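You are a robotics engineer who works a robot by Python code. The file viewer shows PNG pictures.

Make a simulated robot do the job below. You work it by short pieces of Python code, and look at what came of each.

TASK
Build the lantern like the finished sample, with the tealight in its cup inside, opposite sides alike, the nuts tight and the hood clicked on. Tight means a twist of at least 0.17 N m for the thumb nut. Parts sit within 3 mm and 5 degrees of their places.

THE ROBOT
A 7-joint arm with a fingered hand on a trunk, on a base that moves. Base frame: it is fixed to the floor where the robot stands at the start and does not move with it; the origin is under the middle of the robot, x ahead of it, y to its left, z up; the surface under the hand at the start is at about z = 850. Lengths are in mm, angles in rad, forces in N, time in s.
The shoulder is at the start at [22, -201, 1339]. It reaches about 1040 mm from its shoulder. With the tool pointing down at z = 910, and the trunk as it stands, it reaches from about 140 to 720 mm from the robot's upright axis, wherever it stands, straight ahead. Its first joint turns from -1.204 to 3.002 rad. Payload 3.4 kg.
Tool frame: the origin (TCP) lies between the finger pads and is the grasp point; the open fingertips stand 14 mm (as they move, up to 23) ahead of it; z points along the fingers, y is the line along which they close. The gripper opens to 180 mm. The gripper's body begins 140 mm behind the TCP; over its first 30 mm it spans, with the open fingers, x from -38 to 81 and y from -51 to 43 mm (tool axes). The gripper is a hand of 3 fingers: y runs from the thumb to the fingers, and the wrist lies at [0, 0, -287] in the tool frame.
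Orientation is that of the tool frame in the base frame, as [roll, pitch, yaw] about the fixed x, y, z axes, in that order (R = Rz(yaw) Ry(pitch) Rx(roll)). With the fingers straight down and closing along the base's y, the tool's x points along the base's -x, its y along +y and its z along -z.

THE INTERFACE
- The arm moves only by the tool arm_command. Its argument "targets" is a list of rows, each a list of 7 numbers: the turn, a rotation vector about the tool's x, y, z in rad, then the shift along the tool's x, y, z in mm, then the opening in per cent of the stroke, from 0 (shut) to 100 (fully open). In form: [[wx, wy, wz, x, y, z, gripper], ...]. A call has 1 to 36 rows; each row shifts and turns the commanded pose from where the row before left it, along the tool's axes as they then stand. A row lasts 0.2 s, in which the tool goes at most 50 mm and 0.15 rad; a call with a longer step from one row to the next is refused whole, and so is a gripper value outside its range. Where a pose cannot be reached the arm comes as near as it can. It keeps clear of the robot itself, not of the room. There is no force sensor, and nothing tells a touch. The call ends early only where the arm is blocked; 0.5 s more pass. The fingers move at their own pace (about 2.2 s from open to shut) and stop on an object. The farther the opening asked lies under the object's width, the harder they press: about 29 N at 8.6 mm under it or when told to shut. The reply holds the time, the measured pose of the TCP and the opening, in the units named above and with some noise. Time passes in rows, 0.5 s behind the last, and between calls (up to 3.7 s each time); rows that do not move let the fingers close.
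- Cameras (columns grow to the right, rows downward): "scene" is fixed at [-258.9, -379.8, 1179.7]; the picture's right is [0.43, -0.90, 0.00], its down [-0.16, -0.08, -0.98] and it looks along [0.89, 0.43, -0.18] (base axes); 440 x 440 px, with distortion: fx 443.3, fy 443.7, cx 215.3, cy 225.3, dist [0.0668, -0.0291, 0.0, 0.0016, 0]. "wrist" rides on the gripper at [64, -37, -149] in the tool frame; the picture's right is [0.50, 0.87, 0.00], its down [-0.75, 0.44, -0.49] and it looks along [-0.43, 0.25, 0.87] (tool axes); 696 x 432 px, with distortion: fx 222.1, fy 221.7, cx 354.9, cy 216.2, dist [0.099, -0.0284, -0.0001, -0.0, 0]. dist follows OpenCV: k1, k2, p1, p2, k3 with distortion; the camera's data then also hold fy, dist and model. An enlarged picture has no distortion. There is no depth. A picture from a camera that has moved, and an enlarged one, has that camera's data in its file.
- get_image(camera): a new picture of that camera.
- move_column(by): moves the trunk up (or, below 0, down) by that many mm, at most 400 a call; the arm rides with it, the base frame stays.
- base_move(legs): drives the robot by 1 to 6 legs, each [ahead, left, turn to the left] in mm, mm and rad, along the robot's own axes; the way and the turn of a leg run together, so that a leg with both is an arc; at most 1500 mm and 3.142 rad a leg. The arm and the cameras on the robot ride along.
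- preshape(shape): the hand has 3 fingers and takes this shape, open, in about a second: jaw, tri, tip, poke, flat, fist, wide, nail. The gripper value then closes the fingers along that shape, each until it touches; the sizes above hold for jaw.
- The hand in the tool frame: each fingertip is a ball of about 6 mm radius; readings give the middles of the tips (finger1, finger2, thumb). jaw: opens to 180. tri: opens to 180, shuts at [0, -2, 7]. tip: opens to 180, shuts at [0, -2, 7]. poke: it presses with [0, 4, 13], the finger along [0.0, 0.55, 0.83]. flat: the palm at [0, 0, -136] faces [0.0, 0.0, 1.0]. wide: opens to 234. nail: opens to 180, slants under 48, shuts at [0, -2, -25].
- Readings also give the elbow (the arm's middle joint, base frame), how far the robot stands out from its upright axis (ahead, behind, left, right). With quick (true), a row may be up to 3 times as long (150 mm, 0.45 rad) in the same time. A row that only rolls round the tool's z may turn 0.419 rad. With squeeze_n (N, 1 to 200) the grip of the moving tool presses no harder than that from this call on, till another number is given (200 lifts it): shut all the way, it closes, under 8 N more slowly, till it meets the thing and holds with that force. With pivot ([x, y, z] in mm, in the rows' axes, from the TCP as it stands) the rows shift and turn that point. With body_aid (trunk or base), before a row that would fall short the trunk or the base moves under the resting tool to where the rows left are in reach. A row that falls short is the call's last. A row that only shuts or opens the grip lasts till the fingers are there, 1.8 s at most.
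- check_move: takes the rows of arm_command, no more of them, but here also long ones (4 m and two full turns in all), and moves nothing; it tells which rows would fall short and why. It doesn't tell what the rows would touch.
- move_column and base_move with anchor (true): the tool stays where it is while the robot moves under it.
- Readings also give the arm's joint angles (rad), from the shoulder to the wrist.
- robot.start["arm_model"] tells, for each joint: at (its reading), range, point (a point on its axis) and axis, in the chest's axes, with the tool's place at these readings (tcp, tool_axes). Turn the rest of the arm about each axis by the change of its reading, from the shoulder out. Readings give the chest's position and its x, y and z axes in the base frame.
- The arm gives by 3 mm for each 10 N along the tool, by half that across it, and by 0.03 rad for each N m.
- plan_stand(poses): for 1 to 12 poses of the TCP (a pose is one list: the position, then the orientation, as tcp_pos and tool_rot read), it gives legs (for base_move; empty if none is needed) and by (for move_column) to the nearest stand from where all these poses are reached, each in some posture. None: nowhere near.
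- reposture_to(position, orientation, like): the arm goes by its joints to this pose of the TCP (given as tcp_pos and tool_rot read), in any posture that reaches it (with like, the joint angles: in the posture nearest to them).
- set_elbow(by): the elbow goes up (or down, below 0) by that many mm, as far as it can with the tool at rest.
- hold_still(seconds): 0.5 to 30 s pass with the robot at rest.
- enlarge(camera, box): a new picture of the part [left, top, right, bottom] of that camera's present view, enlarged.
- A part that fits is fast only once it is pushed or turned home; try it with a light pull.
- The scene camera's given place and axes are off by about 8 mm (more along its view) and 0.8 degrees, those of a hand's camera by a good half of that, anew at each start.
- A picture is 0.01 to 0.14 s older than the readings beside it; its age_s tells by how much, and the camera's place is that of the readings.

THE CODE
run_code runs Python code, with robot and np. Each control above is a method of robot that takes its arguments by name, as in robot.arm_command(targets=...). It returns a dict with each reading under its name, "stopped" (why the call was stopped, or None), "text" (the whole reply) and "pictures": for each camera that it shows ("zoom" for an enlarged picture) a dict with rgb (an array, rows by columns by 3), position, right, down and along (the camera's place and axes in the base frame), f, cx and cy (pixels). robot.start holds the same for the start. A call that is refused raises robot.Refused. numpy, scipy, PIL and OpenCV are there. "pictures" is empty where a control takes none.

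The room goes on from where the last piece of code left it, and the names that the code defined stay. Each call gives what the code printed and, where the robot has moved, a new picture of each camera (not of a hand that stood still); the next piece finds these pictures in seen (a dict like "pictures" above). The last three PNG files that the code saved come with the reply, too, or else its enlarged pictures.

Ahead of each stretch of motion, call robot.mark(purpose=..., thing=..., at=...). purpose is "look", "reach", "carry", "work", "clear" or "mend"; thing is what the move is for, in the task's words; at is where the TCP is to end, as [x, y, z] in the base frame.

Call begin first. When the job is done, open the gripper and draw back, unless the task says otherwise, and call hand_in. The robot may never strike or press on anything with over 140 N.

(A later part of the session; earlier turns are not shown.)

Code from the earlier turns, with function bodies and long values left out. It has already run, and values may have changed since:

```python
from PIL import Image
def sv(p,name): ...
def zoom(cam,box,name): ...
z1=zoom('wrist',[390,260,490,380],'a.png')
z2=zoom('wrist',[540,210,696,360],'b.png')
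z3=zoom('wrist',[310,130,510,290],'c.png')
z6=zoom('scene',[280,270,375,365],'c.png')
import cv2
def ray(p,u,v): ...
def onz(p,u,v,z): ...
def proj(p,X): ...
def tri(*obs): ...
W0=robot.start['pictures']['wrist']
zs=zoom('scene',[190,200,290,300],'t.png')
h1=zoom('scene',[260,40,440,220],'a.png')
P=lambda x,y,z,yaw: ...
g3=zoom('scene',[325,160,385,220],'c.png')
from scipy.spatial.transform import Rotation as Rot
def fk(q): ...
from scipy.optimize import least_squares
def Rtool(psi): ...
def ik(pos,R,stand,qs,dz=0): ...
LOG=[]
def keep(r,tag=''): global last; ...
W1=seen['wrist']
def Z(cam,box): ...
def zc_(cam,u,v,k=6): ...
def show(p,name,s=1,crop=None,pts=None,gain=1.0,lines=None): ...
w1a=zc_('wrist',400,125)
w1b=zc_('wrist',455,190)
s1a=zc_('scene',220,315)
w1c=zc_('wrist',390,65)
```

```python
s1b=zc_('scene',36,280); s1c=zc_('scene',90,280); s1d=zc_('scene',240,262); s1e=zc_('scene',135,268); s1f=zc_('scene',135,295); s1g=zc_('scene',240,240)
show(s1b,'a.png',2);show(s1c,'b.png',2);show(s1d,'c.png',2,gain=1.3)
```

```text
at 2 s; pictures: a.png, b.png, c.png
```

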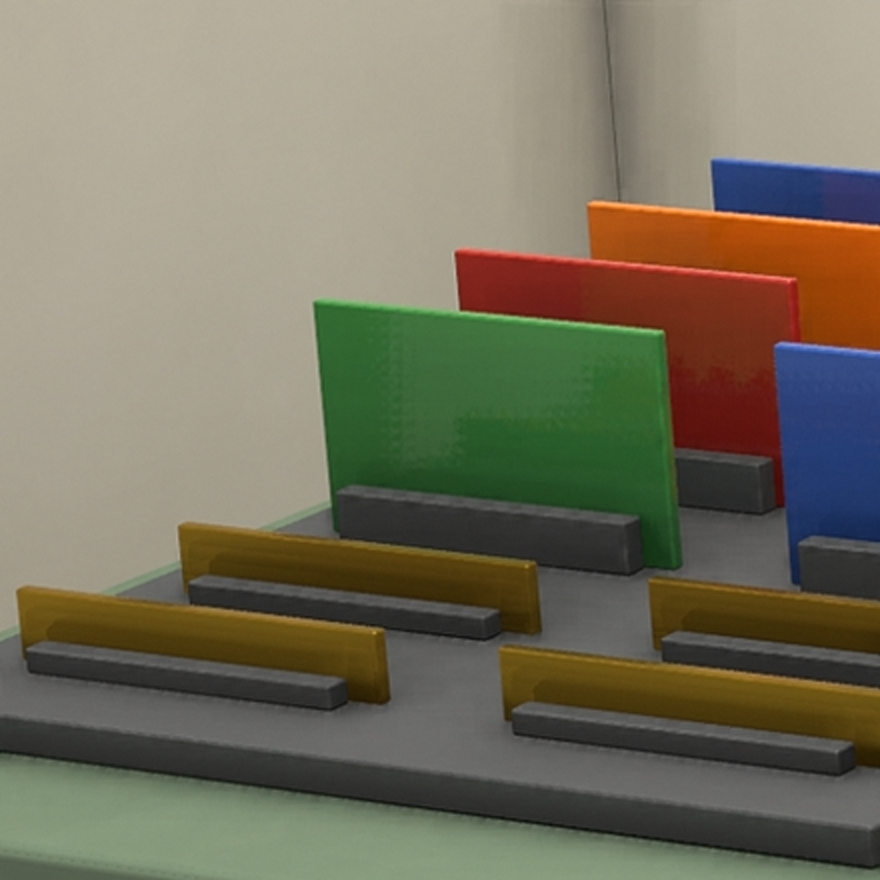

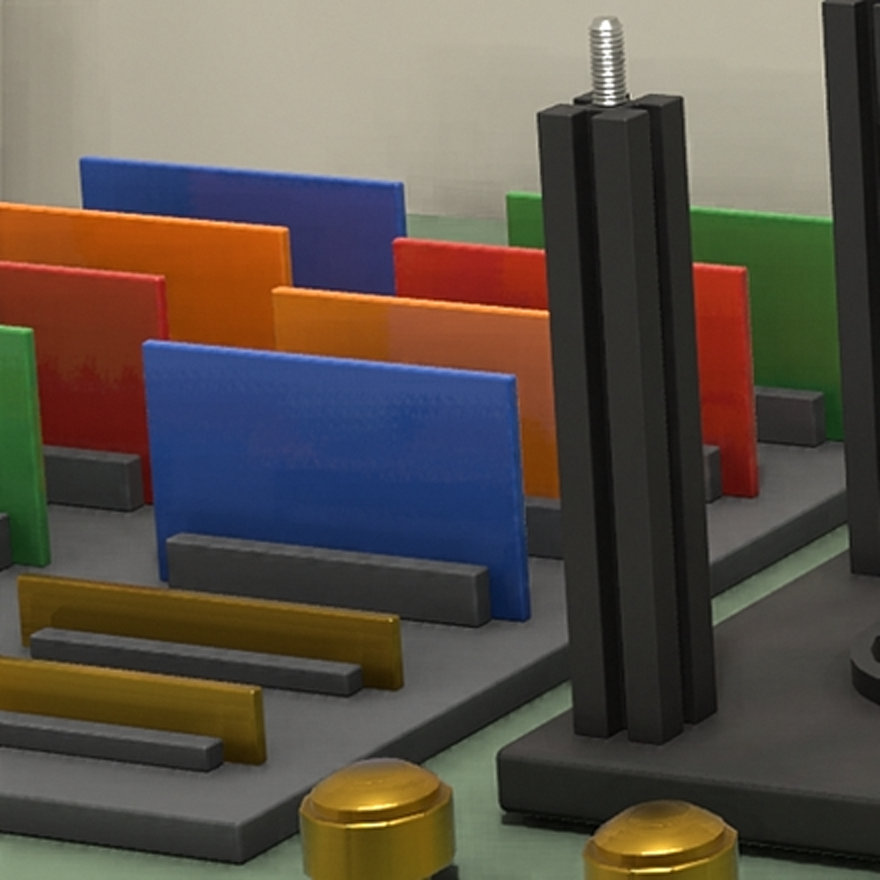

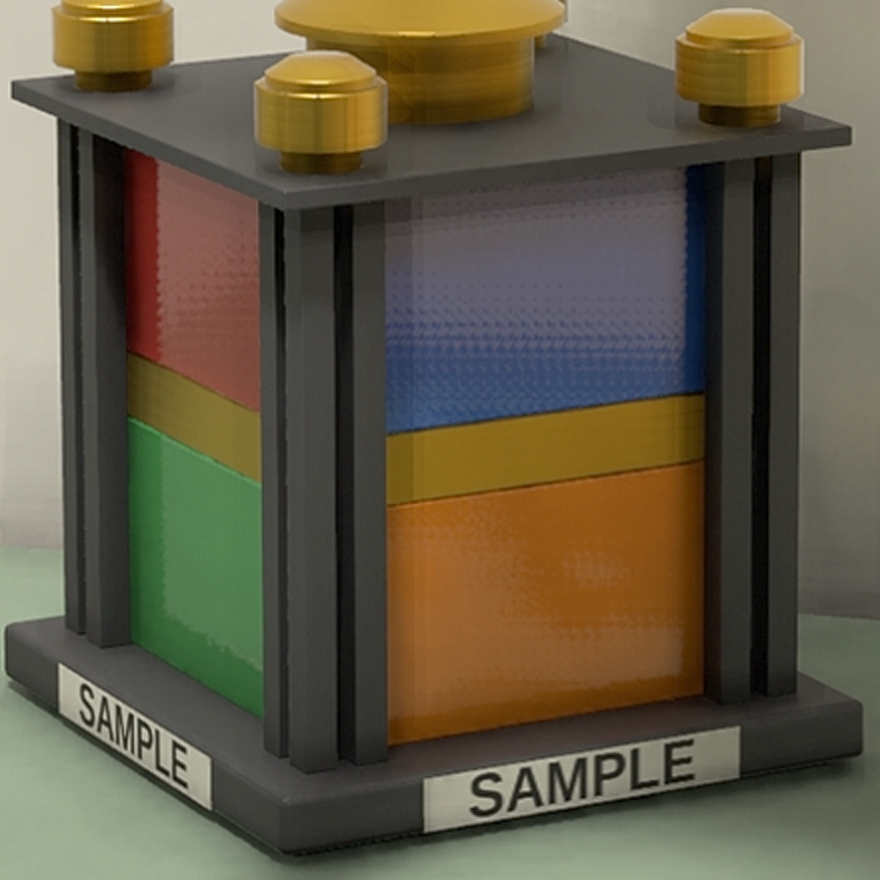

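```python
def U(u,v,s): return ((u+.5)/s-.5,(v+.5)/s-.5)
print('cup',tri((w1a,*U(437,477,1.5)),(s1a,*U(358,304,2))),tri((w1a,*U(437,477,1.5)),(z3,525,306)))
print('nut',tri((w1a,*U(720,97,1.5)),(s1a,*U(205,432,2))))
def meas(r=None):
    r=r or last
    return np.array(r['tcp_pos'],float),Rot.from_euler('xyz',r['tool_rot']).as_matrix()
CMD={'p':meas()[0],'R':meas()[1],'g':100.}
def plan(wps,p0,R0,g0,vmax=42.,wmax=0.14,acc=22.):
    # wps: dicts p,R,g,r(blend),v(mm per row). returns list of (p,R,g)
    Ps=[np.array(p0,float)];Rs=[R0];Gs=[g0];Bl=[0];Vs=[]
    for w in wps:
        Ps.append(np.array(w.get('p',Ps[-1]),float));Rs.append(w.get('R',Rs[-1]));Gs.append(w.get('g',Gs[-1]));Bl.append(w.get('r',0));Vs.append(w.get('v',vmax))
    n=len(wps);M=200
    rv=[Rot.from_matrix(Rs[i].T@Rs[i+1]).as_rotvec() for i in range(n)]
    L=[np.linalg.norm(Ps[i+1]-Ps[i]) for i in range(n)]
    def pos(s):
        i=min(int(s),n-1);t=s-i
        for k in (i,i+1):
            if 0<k<n and Bl[k]>0 and L[k-1]>1e-6 and L[k]>1e-6:
                a=min(Bl[k]/L[k-1],0.5 if Bl[k-1]>0 else 1.);b=min(Bl[k]/L[k],0.5 if Bl[k+1]>0 else 1.)
                if k-a<=s<=k+b:
                    u=0.5*(s-(k-a))/a if s<=k else 0.5+0.5*(s-k)/b
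                    A=Ps[k]+(Ps[k-1]-Ps[k])*a;B=Ps[k]+(Ps[k+1]-Ps[k])*b
                    return (1-u)**2*A+2*u*(1-u)*Ps[k]+u*u*B
        return Ps[i]+(Ps[i+1]-Ps[i])*t
    ss=np.linspace(0,n,n*M+1);X=np.array([pos(s) for s in ss])
    seg=np.minimum((ss[:-1]+1e-9).astype(int),n-1)
    dp=np.linalg.norm(np.diff(X,axis=0),axis=1);da=np.array([np.linalg.norm(rv[i])/M for i in seg])
    dl=np.maximum(np.maximum(dp,da*vmax/wmax),1e-6)
    vl=np.minimum(vmax,np.array([Vs[i] for i in seg])*dl/np.maximum(dp,1e-9))
    v=np.r_[0,np.minimum(vl[:-1],vl[1:]),0]
    for k in range(1,n):
        if Bl[k]==0 and L[k-1]>1e-6 and L[k]>1e-6 and (Ps[k]-Ps[k-1])@(Ps[k+1]-Ps[k])/L[k]/L[k-1]<0.9: v[k*M]=0
    for i in range(len(dl)): v[i+1]=min(v[i+1],np.sqrt(v[i]**2+2*acc*dl[i]))
    for i in range(len(dl))[::-1]: v[i]=min(v[i],np.sqrt(v[i+1]**2+2*acc*dl[i]))
    t=np.r_[0,np.cumsum(2*dl/np.maximum(v[:-1]+v[1:],1e-6))]
    N=max(1,int(np.ceil(t[-1]-0.05)));out=[]
    for s in np.interp(np.arange(1,N+1)*t[-1]/N,t,ss):
        i=min(int(s),n-1);u=s-i
        out.append((pos(s),Rs[i]@Rot.from_rotvec(rv[i]*u).as_matrix(),Gs[i]+(Gs[i+1]-Gs[i])*u))
    return out
def torows(traj,p,R):
    rows=[]
    for p1,R1,g in traj:
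        rows.append([float(x) for x in np.r_[Rot.from_matrix(R.T@R1).as_rotvec(),R.T@(p1-p),min(100,max(0,g))]]);p,R=p1,R1
    return rows
def brief(r):
    p,R=meas(r);e=Rot.from_matrix(R@CMD['R'].T).as_rotvec()
    print('t',r['time_s'],'tcp',p,'err',p-CMD['p'],'rot err mrad',e*1000,'open',r['opening'],'stopped',r['stopped'],'q',r['joint angles'])
def send(rows,tag='',**kw):
    r=keep(robot.arm_command(targets=rows,**kw),tag)
    for w in rows:
        CMD['p']=CMD['p']+CMD['R']@np.array(w[3:6]);CMD['R']=CMD['R']@Rot.from_rotvec(w[:3]).as_matrix();CMD['g']=w[6]
    brief(r)
    if r['stopped']: print(r['text'])
    return r
def go(wps,tag='',check=True,pre=[],post=[],**kw):
    rows=pre+torows(plan(wps,CMD['p'],CMD['R'],pre[-1][6] if pre else CMD['g']),CMD['p'],CMD['R'])+post
    assert len(rows)<=36,len(rows)
    if check:
        c=robot.check_move(targets=rows)
        if 'every row is in reach' not in c['text']: print(c['text']); raise RuntimeError('not in reach')
    return send(rows,tag,**kw)
G=lambda mm: mm/1.8
PSI=np.radians(6.3)
tr=plan([dict(p=(547,13,930),R=Rtool(PSI),g=G(70))],CMD['p'],CMD['R'],100)
print(np.array(torows(tr,CMD['p'],CMD['R'])))
```

```text
cup (array([547.74,  12.62, 849.07]), [0.3, 0.3]) (array([547.29,  13.04, 849.1 ]), [0.4, 0.4])
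nut (array([470.23,   2.41, 854.51]), [0.0, 0.0])
[[ 0.   -0.    0.    1.17  2.65  8.35 97.05]
 [ 0.   -0.    0.01  3.53  7.94 25.04 88.22]
 [ 0.   -0.    0.02  5.14 11.17 35.42 75.72]
 [ 0.   -0.    0.02  5.37 11.13 35.56 63.17]
 [ 0.   -0.    0.02  5.55 11.   35.41 50.67]
 [ 0.   -0.    0.01  4.07  7.71 25.03 41.84]
 [ 0.   -0.    0.    1.39  2.56  8.35 38.89]]
at 2 s; pictures: none, as the robot has not moved
```

```python
robot.mark(purpose='reach',thing='cup',at=[547.5,12.8,905])
r=go([dict(p=(547.5,12.8,1040),R=Rtool(PSI),g=G(95),r=40,v=20),dict(p=(547.5,12.8,905),g=G(68),v=35)],'precup')
print(r['text'])
```

```text
t 5.6 tcp [545.2  12.3 906.9] err [-2.3 -0.5  1.9] rot err mrad [ 0.93  6.14 -3.37] open 67.6 stopped None q [0.984, 1.07, -1.302, 2.162, 1.201, -1.517, -0.414]
time_s: 5.6
tcp_pos: [545.2, 12.3, 906.9]
tool_rot: [3.14, -0.006, -3.035]
opening: 67.6
shape: jaw
fingertips: [[34.7, 19.1, 7.8], [-35.4, 20.4, 7.5], [0.3, -40.5, 6.6]]
joint angles: [0.984, 1.07, -1.302, 2.162, 1.201, -1.517, -0.414]
elbow: [346.7, -291.0, 1228.5]
joints allow a turn about the tool's z of: [3.491, -2.618]
trunk travel left (down, up): [-444.0, 98.0]
robot x, y, heading: [39.6, 186.1, 0.2]
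stands out: [535.0, 275.0, 259.0, 605.0]
chest position: [50.0, 178.0, 1340.0]
chest axes: [[0.9806, 0.1956, -0.0074], [-0.1956, 0.9807, 0.0049], [0.0082, -0.0034, 1.0]]
at 6 s; pictures: scene, wrist
```

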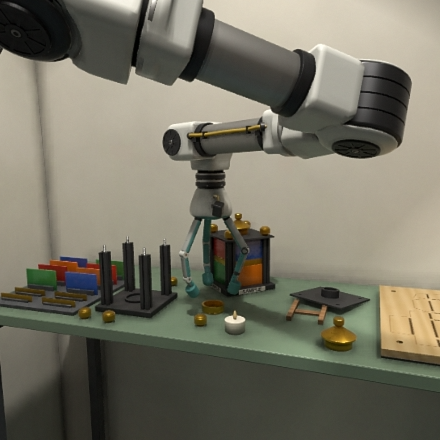

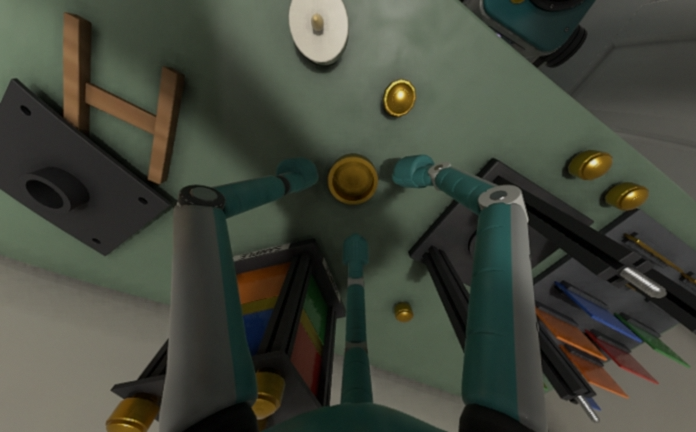

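```python
S2=seen['scene'];W2=seen['wrist'];L2=last
s2a=Z('scene',[155,205,275,325]); s2b=zc_('scene',212,290)
w2a=zc_('wrist',355,180); w2b=zc_('wrist',355,190,3); w2c=zc_('wrist',630,280); w2d=zc_('wrist',580,390); w2e=zc_('wrist',320,36); w2f=zc_('wrist',400,100);w2g=zc_('wrist',610,180);w2h=zc_('wrist',410,290)
w2i=zc_('wrist',100,170,3); w2j=zc_('wrist',120,80,3);w2k=zc_('wrist',470,200)
show(s2a,'a.png',2,gain=1.4);show(s2b,'b.png',2,gain=1.4);show(w2b,'c.png',1.5,gain=1.4)
```

```text
at 6 s; pictures: a.png, b.png, c.png
```

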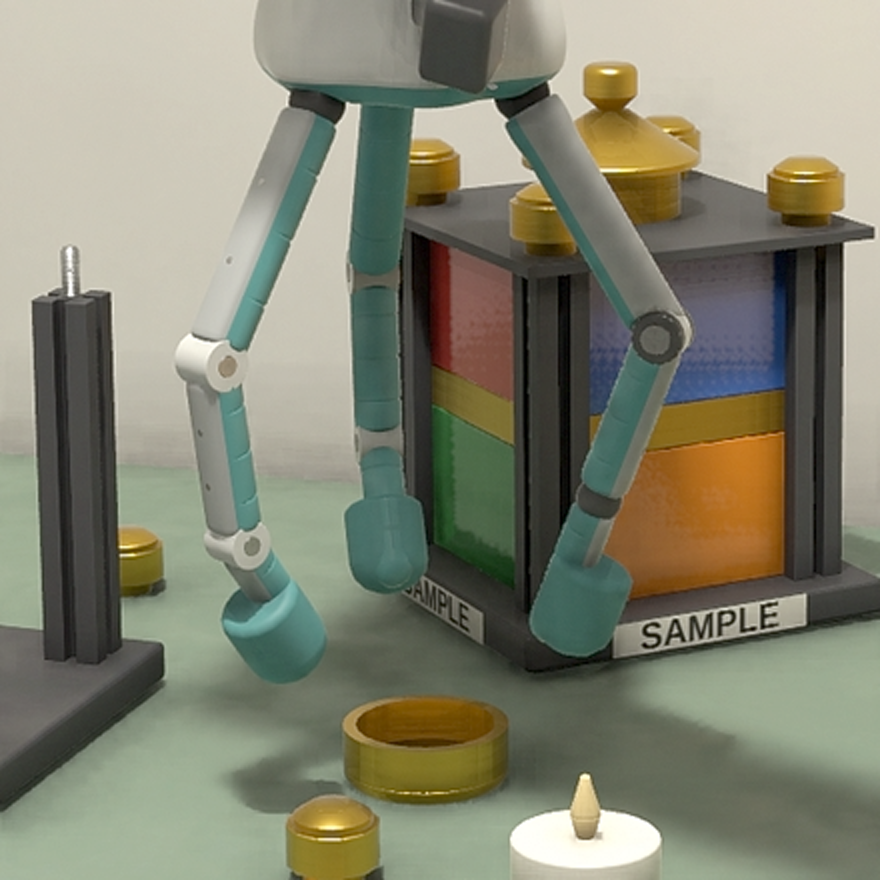

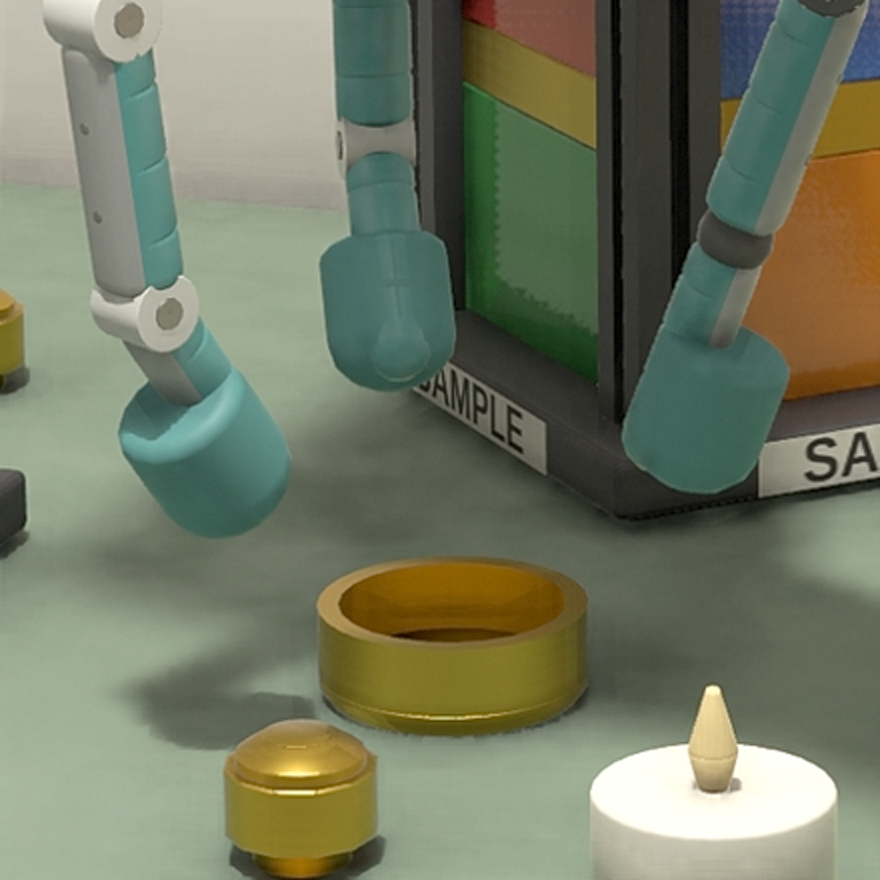

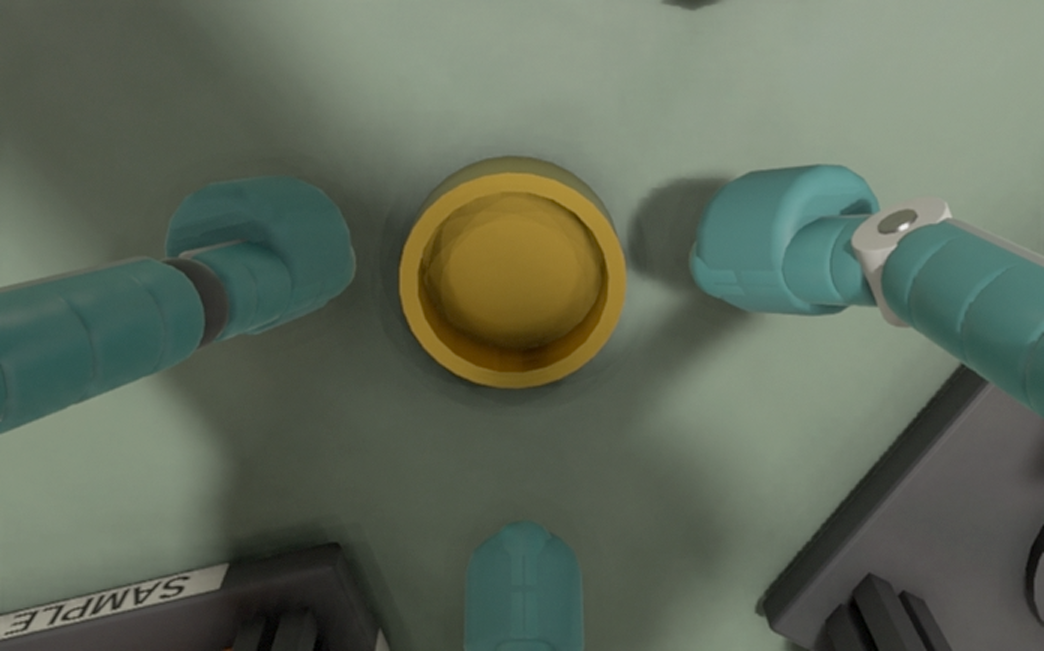

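```python
p2,R2=meas(L2)
def onplane(p,u,v,X0,n):
    o,d=ray(p,u,v);return o+d*((X0-o)@n)/(d@n)
def fingerpts(pic,s,pts,az,pp,RR):
    e=np.array([np.cos(az),np.sin(az),0]);n=RR@np.array([-e[1],e[0],0]);out=[]
    for u,v in pts:
        X=RR.T@(onplane(pic,*U(u,v,s),pp,n)-pp);out.append((X@e,X[2]))
    return np.array(out)
print('f1',fingerpts(s2a,2,[(318,103),(212,362),(238,543),(297,655)],np.radians(30),p2,R2))
print('th',fingerpts(s2a,2,[(522,100),(663,335),(598,502),(560,630)],np.radians(-90),p2,R2))
print('f1 open',fingerpts(h1,1,[(300,152),(248,260),(226,347),(214,408)],np.radians(30),*meas(robot.start)))
tips=np.array(L2['fingertips'])@R2.T+p2
print(proj(s2b,tips)*2+.5, proj(w2b,tips)*1.5+.25)
print('cup',tri((w2b,*U(513,280,1.5)),(s2b,*U(452,600,2)),(w1a,*U(437,477,1.5))),tri((w2b,*U(513,280,1.5)),(w1a,*U(437,477,1.5))))
print(R2.T@(W2['position']-p2),R2.T@np.array([W2['right'],W2['down'],W2['along']]).T)
show(w2c,'a.png',1.5,gain=1.8);show(w2d,'b.png',1.5,gain=1.8);show(s1e,'c.png',2,gain=1.6)
```

```text
f1 [[  37.39 -127.84]
 [  73.78  -61.37]
 [  65.57   -9.55]
 [  45.43   26.63]]
th [[  28.9  -126.52]
 [  70.18  -63.46]
 [  52.14  -14.15]
 [  41.41   24.33]]
f1 open [[  34.11 -137.7 ]
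 [  76.48  -74.32]
 [  91.91  -24.16]
 [  99.69   11.27]]
[[271.26 379.29]
 [407.01 266.86]
 [666.65 351.77]] [[738.4  246.14]
 [526.63 558.  ]
 [308.69 248.78]]
cup (array([548.51,  12.64, 849.29]), [1.2, 0.4, 0.9]) (array([547.2 ,  10.68, 857.53]), [0.1, 0.1])
[  63.56  -37.41 -149.78] [[ 0.5  -0.75 -0.43]
 [ 0.87  0.43  0.25]
 [ 0.   -0.49  0.87]]
at 6 s; pictures: a.png, b.png, c.png
```

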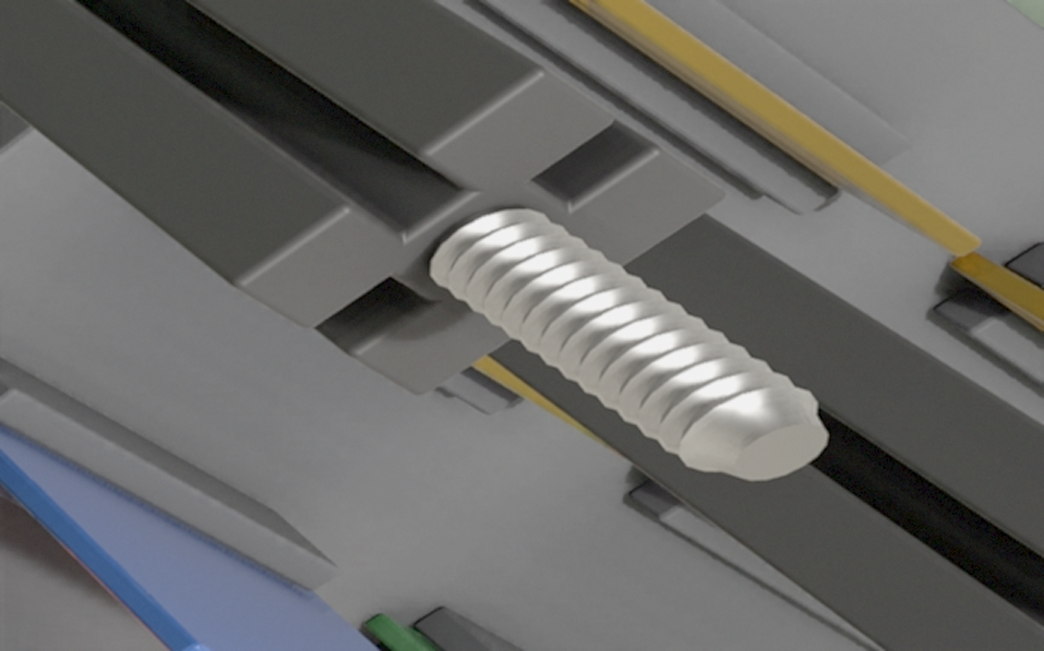

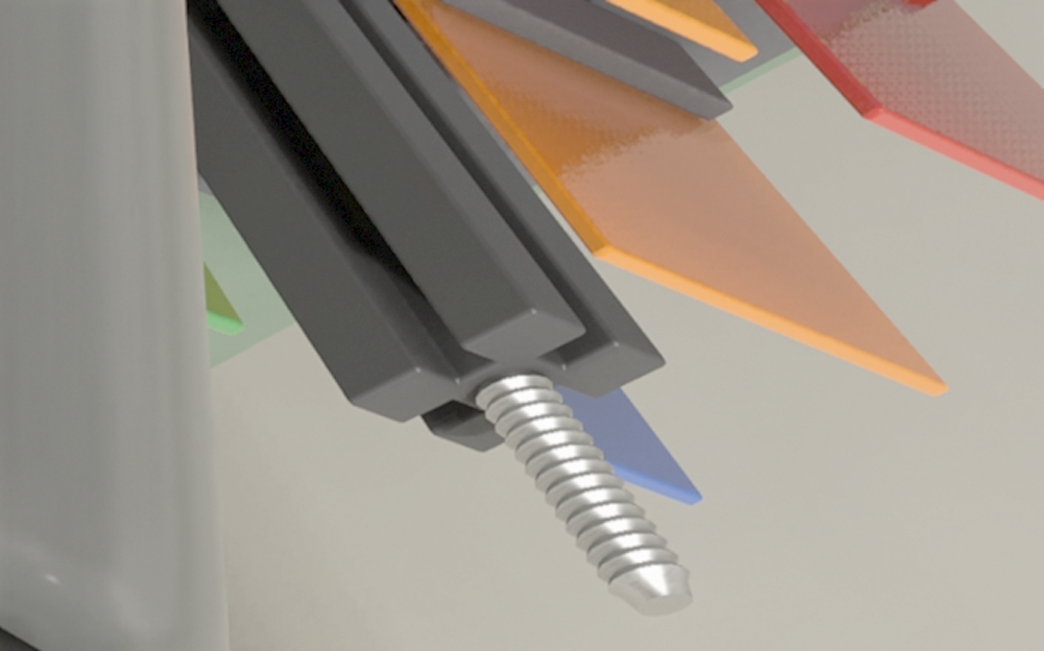

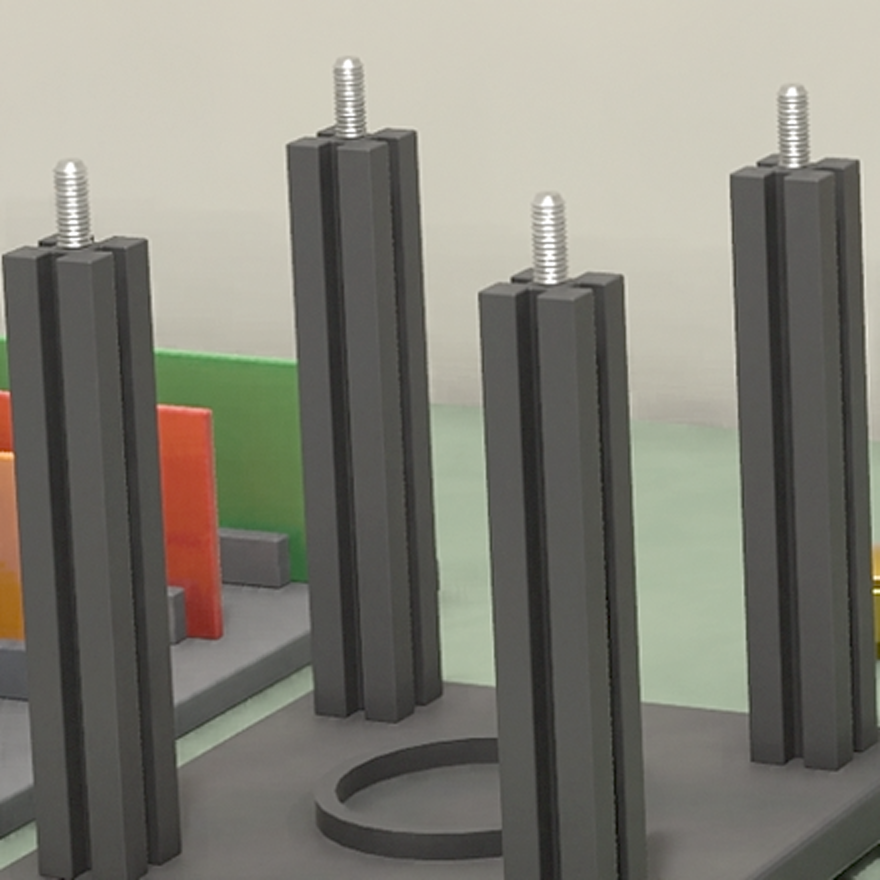

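```python
PAR={};PRI={}
def par(n,v,s=None,force=False):
    if n not in PAR or force:
        PAR[n]=np.atleast_1d(np.array(v,float)).copy()
        PRI[n]=(PAR[n].copy(),np.broadcast_to(np.array(1e3 if s is None else s,float),PAR[n].shape).copy())
par('scene',np.zeros(6),[6,6,10,14,14,14]); par('wrist',np.zeros(6),[4,4,5,8,8,8])
def isw(p): return p['rgb'].shape[1]==696
def pid(p): return 'pose_%.1f_%.1f_%.1f'%tuple(p['position'])
POSE_S=[0.4,0.4,0.4,1.5,1.5,1.5]
def Rcam(p):
    M=np.array([p['right'],p['down'],p['along']]).T;u,_,vt=np.linalg.svd(M);return u@vt
TC=np.array([63.56,-37.41,-149.78]);RC=R2.T@Rcam(W2)
def rv(w): return cv2.Rodrigues(np.array(w,float))[0]
def toolpose(p,P=None):
    P=PAR if P is None else P
    if '_R' not in p: p['_R']=Rcam(p)
    Rt=p['_R']@RC.T;pt=p['position']-Rt@TC
    d=P.get(pid(p))
    if d is not None: pt=pt+d[:3];Rt=rv(d[3:]/1000)@Rt
    return pt,Rt
def cam(p,P=None):
    P=PAR if P is None else P
    if '_R' not in p: p['_R']=Rcam(p)
    if isw(p):
        pt,Rt=toolpose(p,P);R=Rt@RC;o=pt+Rt@TC;d=P['wrist']
    else: R=p['_R'];o=p['position'];d=P['scene']
    o=o+R@d[:3];R=R@rv(d[3:]/1000)
    q={k:p[k] for k in ('f','cx','cy','fy','dist','rgb') if k in p}
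    q.update(position=o,right=R[:,0],down=R[:,1],along=R[:,2]);return q
def Rz(a): return np.array([[np.cos(a),-np.sin(a),0],[np.sin(a),np.cos(a),0],[0,0,1.]])
par('lan',[513,183,110]);par('ztop',972);par('zb',862);par('a',47);par('b',10);par('s',2.5);par('d',6);par('hs',17)
def LP(P,x,y,z): return np.r_[P['lan'][:2],0]+Rz(P['lan'][2]/1000)@np.array([x,y,z],float)
POST={'NR':(-1,-1),'NL':(-1,1),'FR':(1,-1),'FL':(1,1)}
def PP(post,ex,ey,ez='zt'):
    code=compile('(%s,%s,%s)'%(ex,ey,ez),'x','eval');sx,sy=POST[post]
    def f(P):
        e={k:P[k][0] for k in 'a b s d hs zb'.split()};e['zt']=P['ztop'][0];x,y,z=eval(code,e)
        return LP(P,sx*e['a']+x,sy*e['a']+y,z)
    return f
OBS=[]
def ob(p,s,f,u,v,sg=1.0,tag=''):
    if isw(p): par(pid(p),np.zeros(6),POSE_S)
    OBS.append((p,f,np.array(U(u,v,s)),sg,tag))
def FP(name,init=None):
    if init is not None: par(name,init)
    return lambda P:P[name]
def TP(wp,x): return lambda P:(lambda t:t[0]+t[1]@np.array(x))(toolpose(wp,P))
def solve(obs=None,free=None,verbose=True):
    obs=OBS if obs is None else obs
    names=list(PAR) if free is None else free
    x0=np.concatenate([PAR[n] for n in names]);ix=np.cumsum([0]+[len(PAR[n]) for n in names])
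    m=np.concatenate([PRI[n][0] for n in names]);sg=np.concatenate([PRI[n][1] for n in names])
    def un(x):
        P=dict(PAR);P.update({n:x[ix[i]:ix[i+1]] for i,n in enumerate(names)});return P
    def res(x,full=False):
        P=un(x);C={};o=[]
        for p,f,uv,s,tag in obs:
            if id(p) not in C: C[id(p)]=cam(p,P)
            X=f(P);q=proj(C[id(p)],X)
            if uv.ndim==1: o.append((q[0]-uv)/s)
            else:
                if len(q)==2: A,B=q[0][None],q[1][None]
                else: A,B=q[:len(q)//2],q[len(q)//2:]
                t=B-A;t=t/np.linalg.norm(t,axis=1)[:,None]
                o.append(((uv-A)[:,0]*t[:,1]-(uv-A)[:,1]*t[:,0])/s)
        if full: return o
        o=np.concatenate(o);o=np.sign(o)*np.sqrt(2*4*(np.sqrt(1+o*o/4)-1))
        return np.r_[o,(x-m)/sg]
    s=least_squares(res,x0,x_scale='jac',diff_step=None,max_nfev=30)
    PAR.update(un(s.x));sd=np.sqrt(np.diag(np.linalg.pinv(s.jac.T@s.jac)))
    global SD
    SD={n:sd[ix[i]:ix[i+1]] for i,n in enumerate(names)}
    if verbose:
        print('rms',np.sqrt(np.mean(s.fun**2)))
        for n in names: print(n,PAR[n],'+-',SD[n])
        for o,r in zip(obs,res(s.x,True)):
            if np.abs(r).mean()>2.2: print('  bad',o[4],o[2] if o[2].ndim==1 else '',r[:6])
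    return s
for ex,ey,u,v in [('-b','-b',540,72),('b','-b',238,287),('-b','b',722,192),('b','b',428,394),('-s','-b',427,153),('s','-b',346,208),('-s','d-b',470,190),('s','d-b',405,240),('-b','-s',613,121),('-b','s',658,150),('d-b','-s',533,180),('d-b','s',570,208),('b','-s',315,328),('b','s',355,354),('b-d','-s',390,277)]: ob(w2c,1.5,PP('NR',ex,ey),u,v,2)
ob(w2c,1.5,PP('NR','0','0','zt+hs'),781,449,2)
for ex,ey,u,v in [('-b','-b',537,312),('b','-b',354,404),('-b','b',664,363),('b','b',483,451),('-s','-b',464,347),('s','-b',417,370),('-b','-s',585,331),('-b','s',618,343)]: ob(w2d,1.5,PP('FR',ex,ey),u,v,2)
ob(w2d,1.5,PP('FR','0','0','zt+hs'),657,601,2)
for po,l in {'NL':[(3,255),(93,262),(147,238),(70,160)],'FL':[(287,144),(368,148),(416,130),(348,58)],'NR':[(478,292),(574,298),(624,275),(548,193)],'FR':[(730,174),(817,180),(859,160),(792,85)]}.items():
    for e,uv in zip([('-b','b'),('-b','-b'),('b','-b'),('0','0','zt+hs')],l): ob(s1e,2,PP(po,*e),*uv)
for po,ex,ey,u,v in [('FL','-b','b',315,713),('FL','-b','-b',398,722),('FL','b','-b',442,696),('FR','-b','b',752,761),('FR','-b','-b',837,769)]: ob(s1e,2,PP(po,ex,ey,'zb'),u,v)
for po,ex,ey,ez,u,v in [('FR','-b','-b','zb',303,309),('FR','b','-b','zb',245,372),('FL','-b','-b','zb',600,528),('NR','b','-b','zb',570,19),('FR','-b','-b','zt',501,568),('FR','-b','b','zt',575,622)]: ob(w1b,1.5,PP(po,ex,ey,ez),u,v,1.5)
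for po,u,v in [('NL',415,269),('NR',307,227),('FL',282,362),('FR',176,325)]: ob(z2,1,PP(po,'0','0','zt+hs'),u,v,2)
f=FP('cup',[547,13,865])
for p,s,u,v in [(w2b,1.5,513,278),(s2b,2,452,600),(w1a,1.5,437,477),(z3,1,525,306)]: ob(p,s,f,u,v,1.5,'cup')
f=FP('flame',[471,-69,890]);ob(s1a,2,f,618,391);ob(z3,1,f,535,203,1.5)
f=FP('hood',[490,-254,900]);ob(z6,1,f,272,221,1.5);ob(z3,1,f,301,100,1.5)
for i,(a,b) in enumerate([((284,177),(215,255)),((47,112),(310,350)),((416,133),(104,328))]):
    f=FP('lidc%d'%i,[680,-200,865]);ob(z6,1,f,*a,1.5);ob(z3,1,f,*b,1.5)
f=FP('sc0',[637,20,980]);ob(zs,1,f,164,181,1.5);ob(z1,1,f,467,202,1.5)
f=FP('sc1',[730,-60,980]);ob(zs,1,f,371,157,1.5);ob(z1,1,f,235,256,1.5)
ft=np.array(L2['fingertips'])
ob(s2b,2,TP(W2,ft[1]),400,350,3,'tip')
ob(s2b,2,TP(W2,ft[0]),247,493,5,'tip');ob(s2b,2,TP(W2,ft[2]),668,448,5,'tip')
ob(w2b,1.5,TP(W2,ft[1]),526,545,3,'tip');ob(w2b,1.5,TP(W2,ft[0]),722,262,5,'tip');ob(w2b,1.5,TP(W2,ft[2]),326,263,5,'tip')
ob(g3,1,TP(W0,robot.start['fingertips'][1]),292,274,3,'tip')
solve()
for r_,w_ in ((robot.start,W0),(LOG[0][1],W1)):
    p_,R_=meas(r_);print(R_.T@(w_['position']-p_))
```

```text
rms 6.91710703752298
scene [  91.46  -20.95   50.6   -12.68 -100.12   -7.82] +- [4.11 1.87 2.75 2.2  4.8  1.84]
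wrist [ -5.48   7.25  11.22  97.14  36.37 126.54] +- [0.73 0.92 1.17 2.14 2.18 3.54]
lan [517.88 176.69 288.28] +- [1.14 1.35 5.15]
ztop [967.61] +- [1.]
zb [856.79] +- [1.26]
a [43.28] +- [0.21]
b [7.81] +- [0.08]
s [2.46] +- [0.11]
d [3.68] +- [0.16]
hs [14.99] +- [0.16]
pose_486.9_-31.8_1057.0 [-2.56 -1.96 -2.19 -9.45 16.84 -5.66] +- [0.37 0.37 0.38 1.47 1.44 1.46]
pose_527.9_-86.7_1252.4 [  3.21   0.66   1.28   3.71 -10.55  -7.48] +- [0.36 0.37 0.39 1.37 1.43 1.44]
pose_421.6_-360.9_1252.0 [-0.91  1.63  0.83  7.11 -1.65 10.17] +- [0.39 0.39 0.38 1.31 1.48 1.42]
cup [528.24   3.99 874.75] +- [1.1  0.98 1.17]
flame [461.53 -89.23 901.65] +- [1.69 1.3  1.25]
hood [ 462.92 -265.3   926.02] +- [1.52 1.03 1.3 ]
lidc0 [ 566.98 -242.03  900.54] +- [1.99 1.   1.46]
lidc1 [ 606.52 -131.96  893.97] +- [2.36 1.27 1.55]
lidc2 [ 637.63 -274.12  901.08] +- [2.46 1.09 1.58]
sc0 [636.36  22.77 951.81] +- [3.59 2.72 3.47]
sc1 [661.83 -77.58 990.37] +- [2.96 2.07 2.03]
  bad  [359.83  47.83] [-15.51   9.22]
  bad  [158.5  191.17] [23.67 20.4 ]
  bad  [481.17 127.83] [  1.07 -15.35]
  bad  [285.17 262.5 ] [35.37 -2.46]
  bad  [284.5  101.83] [ 0.4  11.53]
  bad  [230.5 138.5] [ 8.07 19.25]
  bad  [313.17 126.5 ] [4.43 2.68]
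  bad  [269.83 159.83] [ 6.59 11.86]
  bad  [408.5  80.5] [-12.94  -1.74]
  bad  [438.5   99.83] [-3.65 -6.56]
  bad  [379.83 138.5 ] [10.29 -6.06]
  bad  [209.83 218.5 ] [24.11 11.19]
  bad  [236.5  235.83] [34.38  6.55]
  bad  [259.83 184.5 ] [13.25  9.59]
  bad  [520.5  299.17] [34.93 -2.88]
  bad  [357.83 207.83] [-144.02  -19.02]
  bad  [235.83 269.17] [-121.      1.49]
  bad  [442.5  241.83] [-120.35  -31.03]
  bad  [321.83 300.5 ] [-99.77 -10.3 ]
  bad  [309.17 231.17] [-133.04  -12.7 ]
  bad  [277.83 246.5 ] [-129.32   -4.27]
  bad  [389.83 220.5 ] [-137.12  -23.62]
  bad  [411.83 228.5 ] [-127.35  -26.05]
  bad  [437.83 400.5 ] [-104.98   -0.06]
  bad  [  1.25 127.25] [25.61  2.81]
  bad  [ 46.25 130.75] [22.53  1.83]
  bad  [ 73.25 118.75] [17.51  2.57]
  bad  [34.75 79.75] [21.74  2.95]
  bad  [207.75  64.75] [-7.04  0.19]
  bad  [238.75 145.75] [25.32 -1.43]
  bad  [286.75 148.75] [21.37 -1.79]
  bad  [311.75 137.25] [14.89 -2.07]
  bad  [273.75  96.25] [20.   -0.52]
  bad  [364.75  86.75] [-1.8 -2.7]
  bad  [408.25  89.75] [-4.63 -3.53]
  bad  [429.25  79.75] [-10.13  -3.39]
  bad  [395.75  42.25] [-5.92 -2.48]
  bad  [220.75 347.75] [-6.5   1.08]
  bad  [375.75 380.25] [-2.29 -3.24]
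  bad  [418.25 384.25] [-4.96 -3.93]
  bad  [201.83 205.83] [-20.95  49.41]
  bad  [163.17 247.83] [-9.24 50.58]
  bad  [379.83  12.5 ] [-70.72  35.44]
  bad  [333.83 378.5 ] [ 2.03 39.26]
  bad  [383.17 414.5 ] [ 5.41 26.02]
  bad  [415. 269.] [  0.36 -21.97]
  bad  [307. 227.] [-8.83 -5.13]
  bad  [282. 362.] [ 23.97 -13.17]
  bad  [176. 325.] [17.59  3.21]
  bad cup [225.75 299.75] [-13.64   0.6 ]
  bad cup [291.17 317.83] [-27.02  -2.96]
  bad cup [525. 306.] [9.28 2.82]
  bad  [535. 203.] [-13.06  -1.03]
  bad  [301. 100.] [-11.92  -0.7 ]
  bad  [215. 255.] [10.17  0.69]
  bad  [310. 350.] [21.75  0.89]
  bad  [104. 328.] [24.16  0.63]
  bad  [164. 181.] [ 3.16 32.31]
  bad  [467. 202.] [13.86  1.31]
  bad  [371. 157.] [6.1  4.67]
  bad  [235. 256.] [65.48  1.15]
  bad tip [350.5  363.17] [ 2.53 17.08]
  bad tip [217.17 175.17] [-7.37  6.89]
[  63.87  -36.87 -150.06]
[  62.78  -38.52 -149.3 ]
at 6 s; pictures: none, as the robot has not moved
```

```python
OBS[:]=[o for o in OBS if o[0] is not w2d]
for ex,ey,u,v in [('-b','-b',537,312),('b','-b',354,404),('-b','b',664,363),('b','b',483,451),('-s','-b',464,347),('s','-b',417,370),('-b','-s',585,331),('-b','s',618,343)]: ob(w2d,1.5,PP('FL',ex,ey),u,v,2)
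ob(w2d,1.5,PP('FL','0','0','zt+hs'),657,601,2)
for n in PAR: PAR[n]=PRI[n][0].copy()
solve();
```

```text
rms 0.5850713693777901
scene [ 1.61 -9.05 14.72  4.64  1.22 13.97] +- [2.92 1.58 1.95 1.72 3.19 1.26]
wrist [  0.32   0.52 -10.89  -1.39   2.06   6.58] +- [0.61 0.67 1.   1.5  1.74 2.56]
lan [510.88 174.18 103.69] +- [1.   0.93 3.16]
ztop [976.98] +- [0.82]
zb [866.35] +- [0.98]
a [45.78] +- [0.13]
b [8.67] +- [0.05]
s [2.07] +- [0.06]
d [4.66] +- [0.09]
hs [15.01] +- [0.1]
pose_486.9_-31.8_1057.0 [-0.21  0.24 -0.15 -0.12 -0.29  1.2 ] +- [0.35 0.35 0.36 1.25 1.39 1.32]
pose_527.9_-86.7_1252.4 [ 0.04 -0.28 -0.07 -0.99  0.43 -0.69] +- [0.34 0.36 0.37 1.31 1.37 1.35]
pose_421.6_-360.9_1252.0 [ 0.14  0.03  0.19  1.25 -0.35 -1.08] +- [0.39 0.38 0.37 1.17 1.43 1.33]
cup [542.58   8.82 868.05] +- [0.94 0.74 1.04]
flame [467.45 -71.44 890.96] +- [1.41 0.96 1.  ]
hood [ 484.67 -252.81  900.85] +- [1.4  0.85 1.14]
lidc0 [ 622.86 -233.54  867.38] +- [2.   0.91 1.34]
lidc1 [ 663.88 -117.84  868.07] +- [2.26 1.14 1.4 ]
lidc2 [ 736.23 -274.56  856.13] +- [2.75 1.07 1.58]
sc0 [632.47  15.71 980.83] +- [1.64 1.28 1.1 ]
sc1 [726.   -62.27 981.26] +- [2.07 1.33 1.22]
at 6 s; pictures: none, as the robot has not moved
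```

```python
from scipy.ndimage import map_coordinates, gaussian_filter
def edge(p,fn,ts,w=6,sg=1.0,tag='',add=True,minc=2.0,pol=0,mask=None):
    if isw(p): par(pid(p),np.zeros(6),POSE_S)
    if '_g' not in p: p['_g']=gaussian_filter(np.sqrt(p['rgb'].astype(np.float32)/255)*255,(0.7,0.7,0))
    ts=np.array(ts,float);c=cam(p);e=1e-3
    A=proj(c,fn(PAR,ts));B=proj(c,fn(PAR,ts+e));t=B-A;t/=np.linalg.norm(t,axis=1)[:,None];n=np.c_[t[:,1],-t[:,0]]
    k=np.arange(-w-1,w+1.01,0.25);H,Wd=p['rgb'].shape[:2];ok=[];uv=[]
    for i in range(len(ts)):
        if not(w+2<A[i,0]<Wd-w-3 and w+2<A[i,1]<H-w-3): continue
        if mask is not None and not mask(A[i]): continue
        pr=0
        for a in (-1.5,0,1.5):
            q=A[i]+k[:,None]*n[i]+a*t[i]
            pr=pr+np.stack([map_coordinates(p['_g'][...,ch],[q[:,1],q[:,0]],order=1) for ch in range(3)],1)/3
        g=(pr[4:]-pr[:-4]);kk=k[2:-2]
        m=np.linalg.norm(g,axis=1)/np.sqrt(3) if pol==0 else np.maximum(0,pol*g.mean(1))
        sc=m*np.exp(-0.5*(kk/w)**2);pk=[j for j in range(1,len(m)-1) if m[j]>=m[j-1] and m[j]>m[j+1]]
        if not pk: continue
        j=max(pk,key=lambda j:sc[j])
        if m[j]<minc: continue
        lo=max(0,j-4);hi=min(len(m),j+5);ww=np.maximum(m[lo:hi]-0.6*m[j],0)
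        ok.append(i);uv.append(A[i]+n[i]*(ww@kk[lo:hi]/ww.sum()))
    if len(ok)<2: return None
    tt=ts[ok];o=(p,lambda P:np.r_[fn(P,tt),fn(P,tt+e)],np.array(uv),sg*max(1,np.sqrt(len(ok)/6)),tag)
    if add: OBS.append(o)
    return o
def circ(cf,rf):
    return lambda P,t:np.array(cf(P))+float(np.ravel(rf(P))[0])*np.c_[np.cos(t),np.sin(t),0*t]
def line(fa,fb): return lambda P,t:fa(P)+t[:,None]*(fb(P)-fa(P))
def overlay(p,name,curves=[],obs=[],s=2,gain=1.4,crop=None):
    c=cam(p);L=[]
    for X in curves:
        q=proj(c,X);L+=list(zip(q[:-1],q[1:]))
    pts=[u for o in obs if o is not None and o[0] is p for u in np.atleast_2d(o[2])]
    return show(p,name,s,gain=gain,lines=L,pts=pts,crop=crop)
TT=np.linspace(0,2*np.pi,48,endpoint=False);TC_=np.linspace(0,2*np.pi,61)
par('rcup',24);par('rcupi',20);par('ztab',852);par('tea',[467.5,-71.4,874]);par('rtea',19);par('rring',28);par('rringi',25);par('zring',871)
cupo=circ(lambda P:P['cup'],lambda P:P['rcup']);cupi=circ(lambda P:P['cup'],lambda P:P['rcupi'])
teat=circ(lambda P:P['tea'],lambda P:P['rtea']);teab=circ(lambda P:np.r_[P['tea'][:2],P['ztab']],lambda P:P['rtea'])
ringo=circ(lambda P:LP(P,0,0,P['zring'][0]),lambda P:P['rring']);ringi=circ(lambda P:LP(P,0,0,P['zring'][0]),lambda P:P['rringi']);ringb=circ(lambda P:LP(P,0,0,P['zb'][0]),lambda P:P['rring'])
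cv_=lambda *fs:[f(PAR,TC_) for f in fs]
overlay(s1a,'a.png',cv_(cupo,cupi,teat,teab));overlay(w1b,'b.png',cv_(ringo,ringi,ringb),s=1.5);overlay(w2e,'c.png',cv_(teat,teab),s=1.5,gain=1)
```

```text
at 6 s; pictures: a.png, b.png, c.png
```

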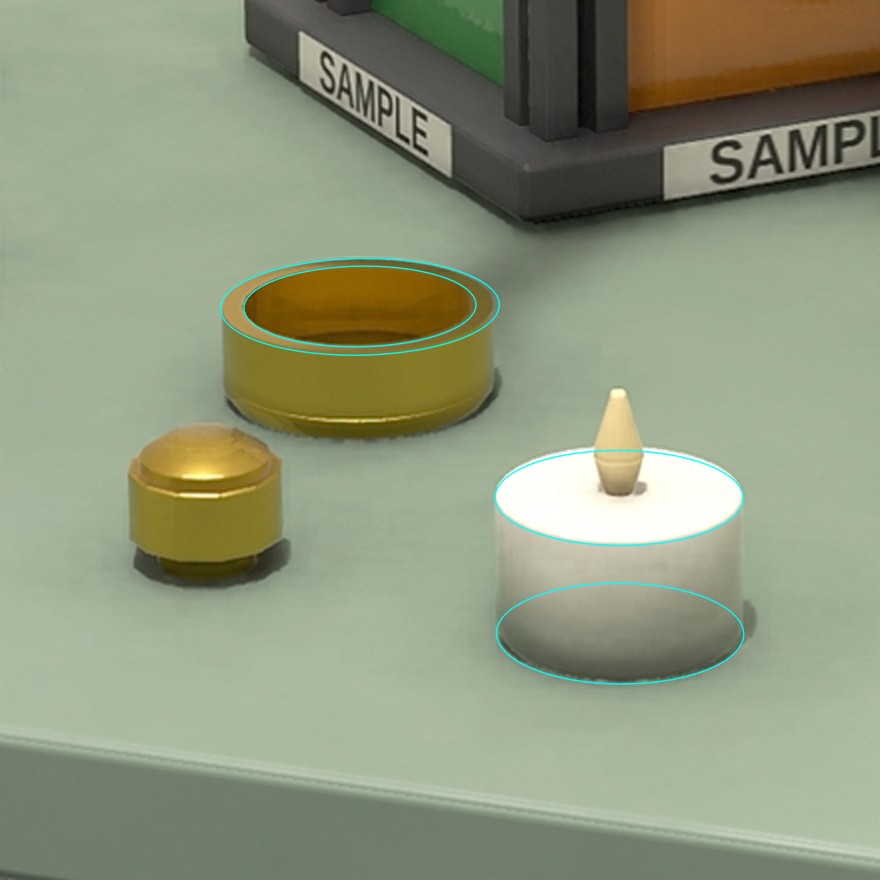

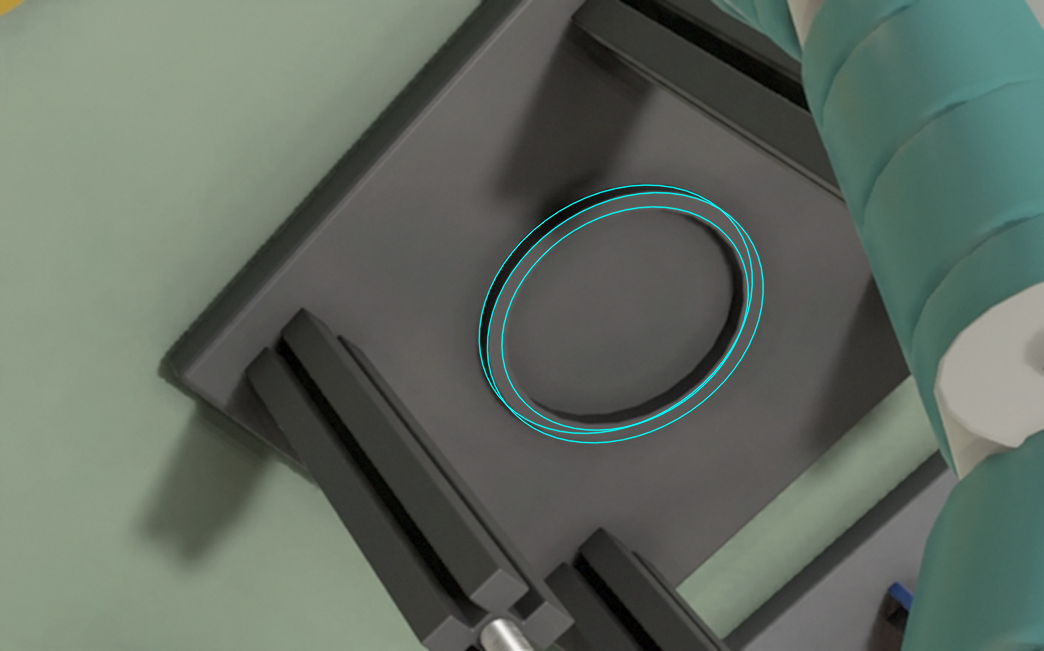

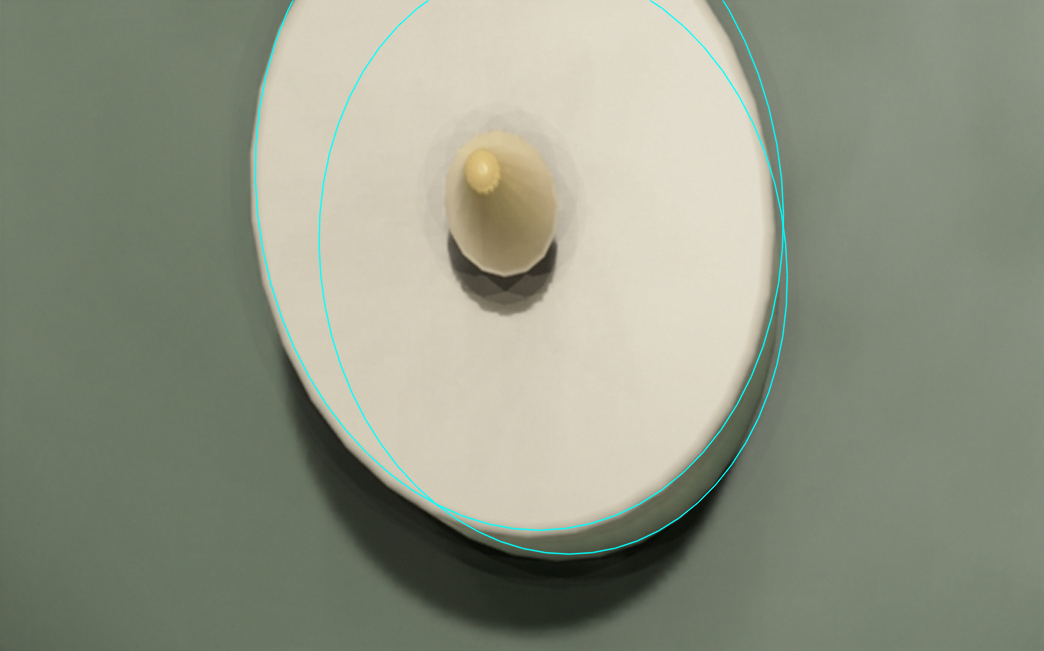

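```python
PAR['rcup'][:]=23.3;PAR['rcupi'][:]=19.6;PAR['rring'][:]=27.5;PAR['rringi'][:]=24.2;PAR['ztab'][:]=853
E=[]
for p in (s1a,s2b,w1a,w2a):
    w=3 if not isw(p) else 7
    E+=[edge(p,cupo,TT,w,tag='cupo'),edge(p,cupi,TT,w,tag='cupi')]
E+=[edge(s1a,teat,TT,3),edge(w1c,teat,TT,6),edge(w2e,teat,TT,8,2),edge(s1a,teab,np.radians(np.linspace(140,260,12)),3)]
E+=[edge(w1b,ringo,np.radians(np.linspace(200,340,14)),3),edge(w1b,ringi,np.radians(np.linspace(20,160,14)),3,pol=0),edge(w1b,ringb,np.radians(np.linspace(220,320,10)),3)]
E+=[edge(s1f,ringb,np.radians(np.linspace(135,220,10)),3),edge(s1f,ringo,np.radians(np.linspace(135,220,10)),2)]
ob(w2e,1.5,FP('flame'),482,168,3)
solve();
overlay(s1f,'a.png',cv_(ringo,ringi,ringb),E,gain=1.8);overlay(w1b,'b.png',[],E,s=1.5);overlay(w2a,'c.png',cv_(cupo,cupi),E,s=1.5)
```

```text
rms 0.4052755274997211
scene [ 1.17 -9.07 14.82  4.59  1.79 13.68] +- [2.51 1.41 1.79 1.51 2.77 1.13]
wrist [  0.38   0.49 -10.37  -1.58   2.1    7.92] +- [0.58 0.66 0.9  1.34 1.6  2.34]
lan [511.24 174.28 103.06] +- [0.96 0.87 2.77]
ztop [976.82] +- [0.79]
zb [866.06] +- [0.92]
a [45.81] +- [0.11]
b [8.67] +- [0.04]
s [2.07] +- [0.06]
d [4.66] +- [0.09]
hs [15.] +- [0.1]
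pose_486.9_-31.8_1057.0 [-0.26  0.23 -0.11  0.37  0.28  1.16] +- [0.34 0.33 0.35 1.14 1.3  1.11]
pose_527.9_-86.7_1252.4 [ 0.09 -0.25 -0.13 -1.34  0.02 -0.99] +- [0.32 0.32 0.35 1.23 1.28 1.12]
pose_421.6_-360.9_1252.0 [ 0.14  0.01  0.2   1.15 -0.55 -0.79] +- [0.39 0.38 0.37 1.16 1.42 1.3 ]
cup [543.59   9.62 867.73] +- [0.85 0.64 0.84]
flame [468.27 -71.1  890.61] +- [0.88 0.65 0.84]
hood [ 484.86 -252.78  900.83] +- [1.37 0.83 1.1 ]
lidc0 [ 622.87 -233.62  867.44] +- [1.97 0.9  1.31]
lidc1 [ 664.03 -117.94  868.07] +- [2.22 1.13 1.38]
lidc2 [ 735.99 -274.72  856.3 ] +- [2.68 1.03 1.52]
sc0 [632.87  15.73 980.7 ] +- [1.6  1.27 1.1 ]
sc1 [726.18 -62.4  981.21] +- [2.03 1.31 1.21]
rcup [23.36] +- [0.07]
rcupi [19.59] +- [0.07]
ztab [851.81] +- [0.85]
tea [468.31 -71.11 874.06] +- [0.86 0.63 0.82]
rtea [18.81] +- [0.07]
rring [27.87] +- [0.16]
rringi [23.88] +- [0.22]
zring [870.72] +- [0.92]
at 6 s; pictures: a.png, b.png, c.png
```

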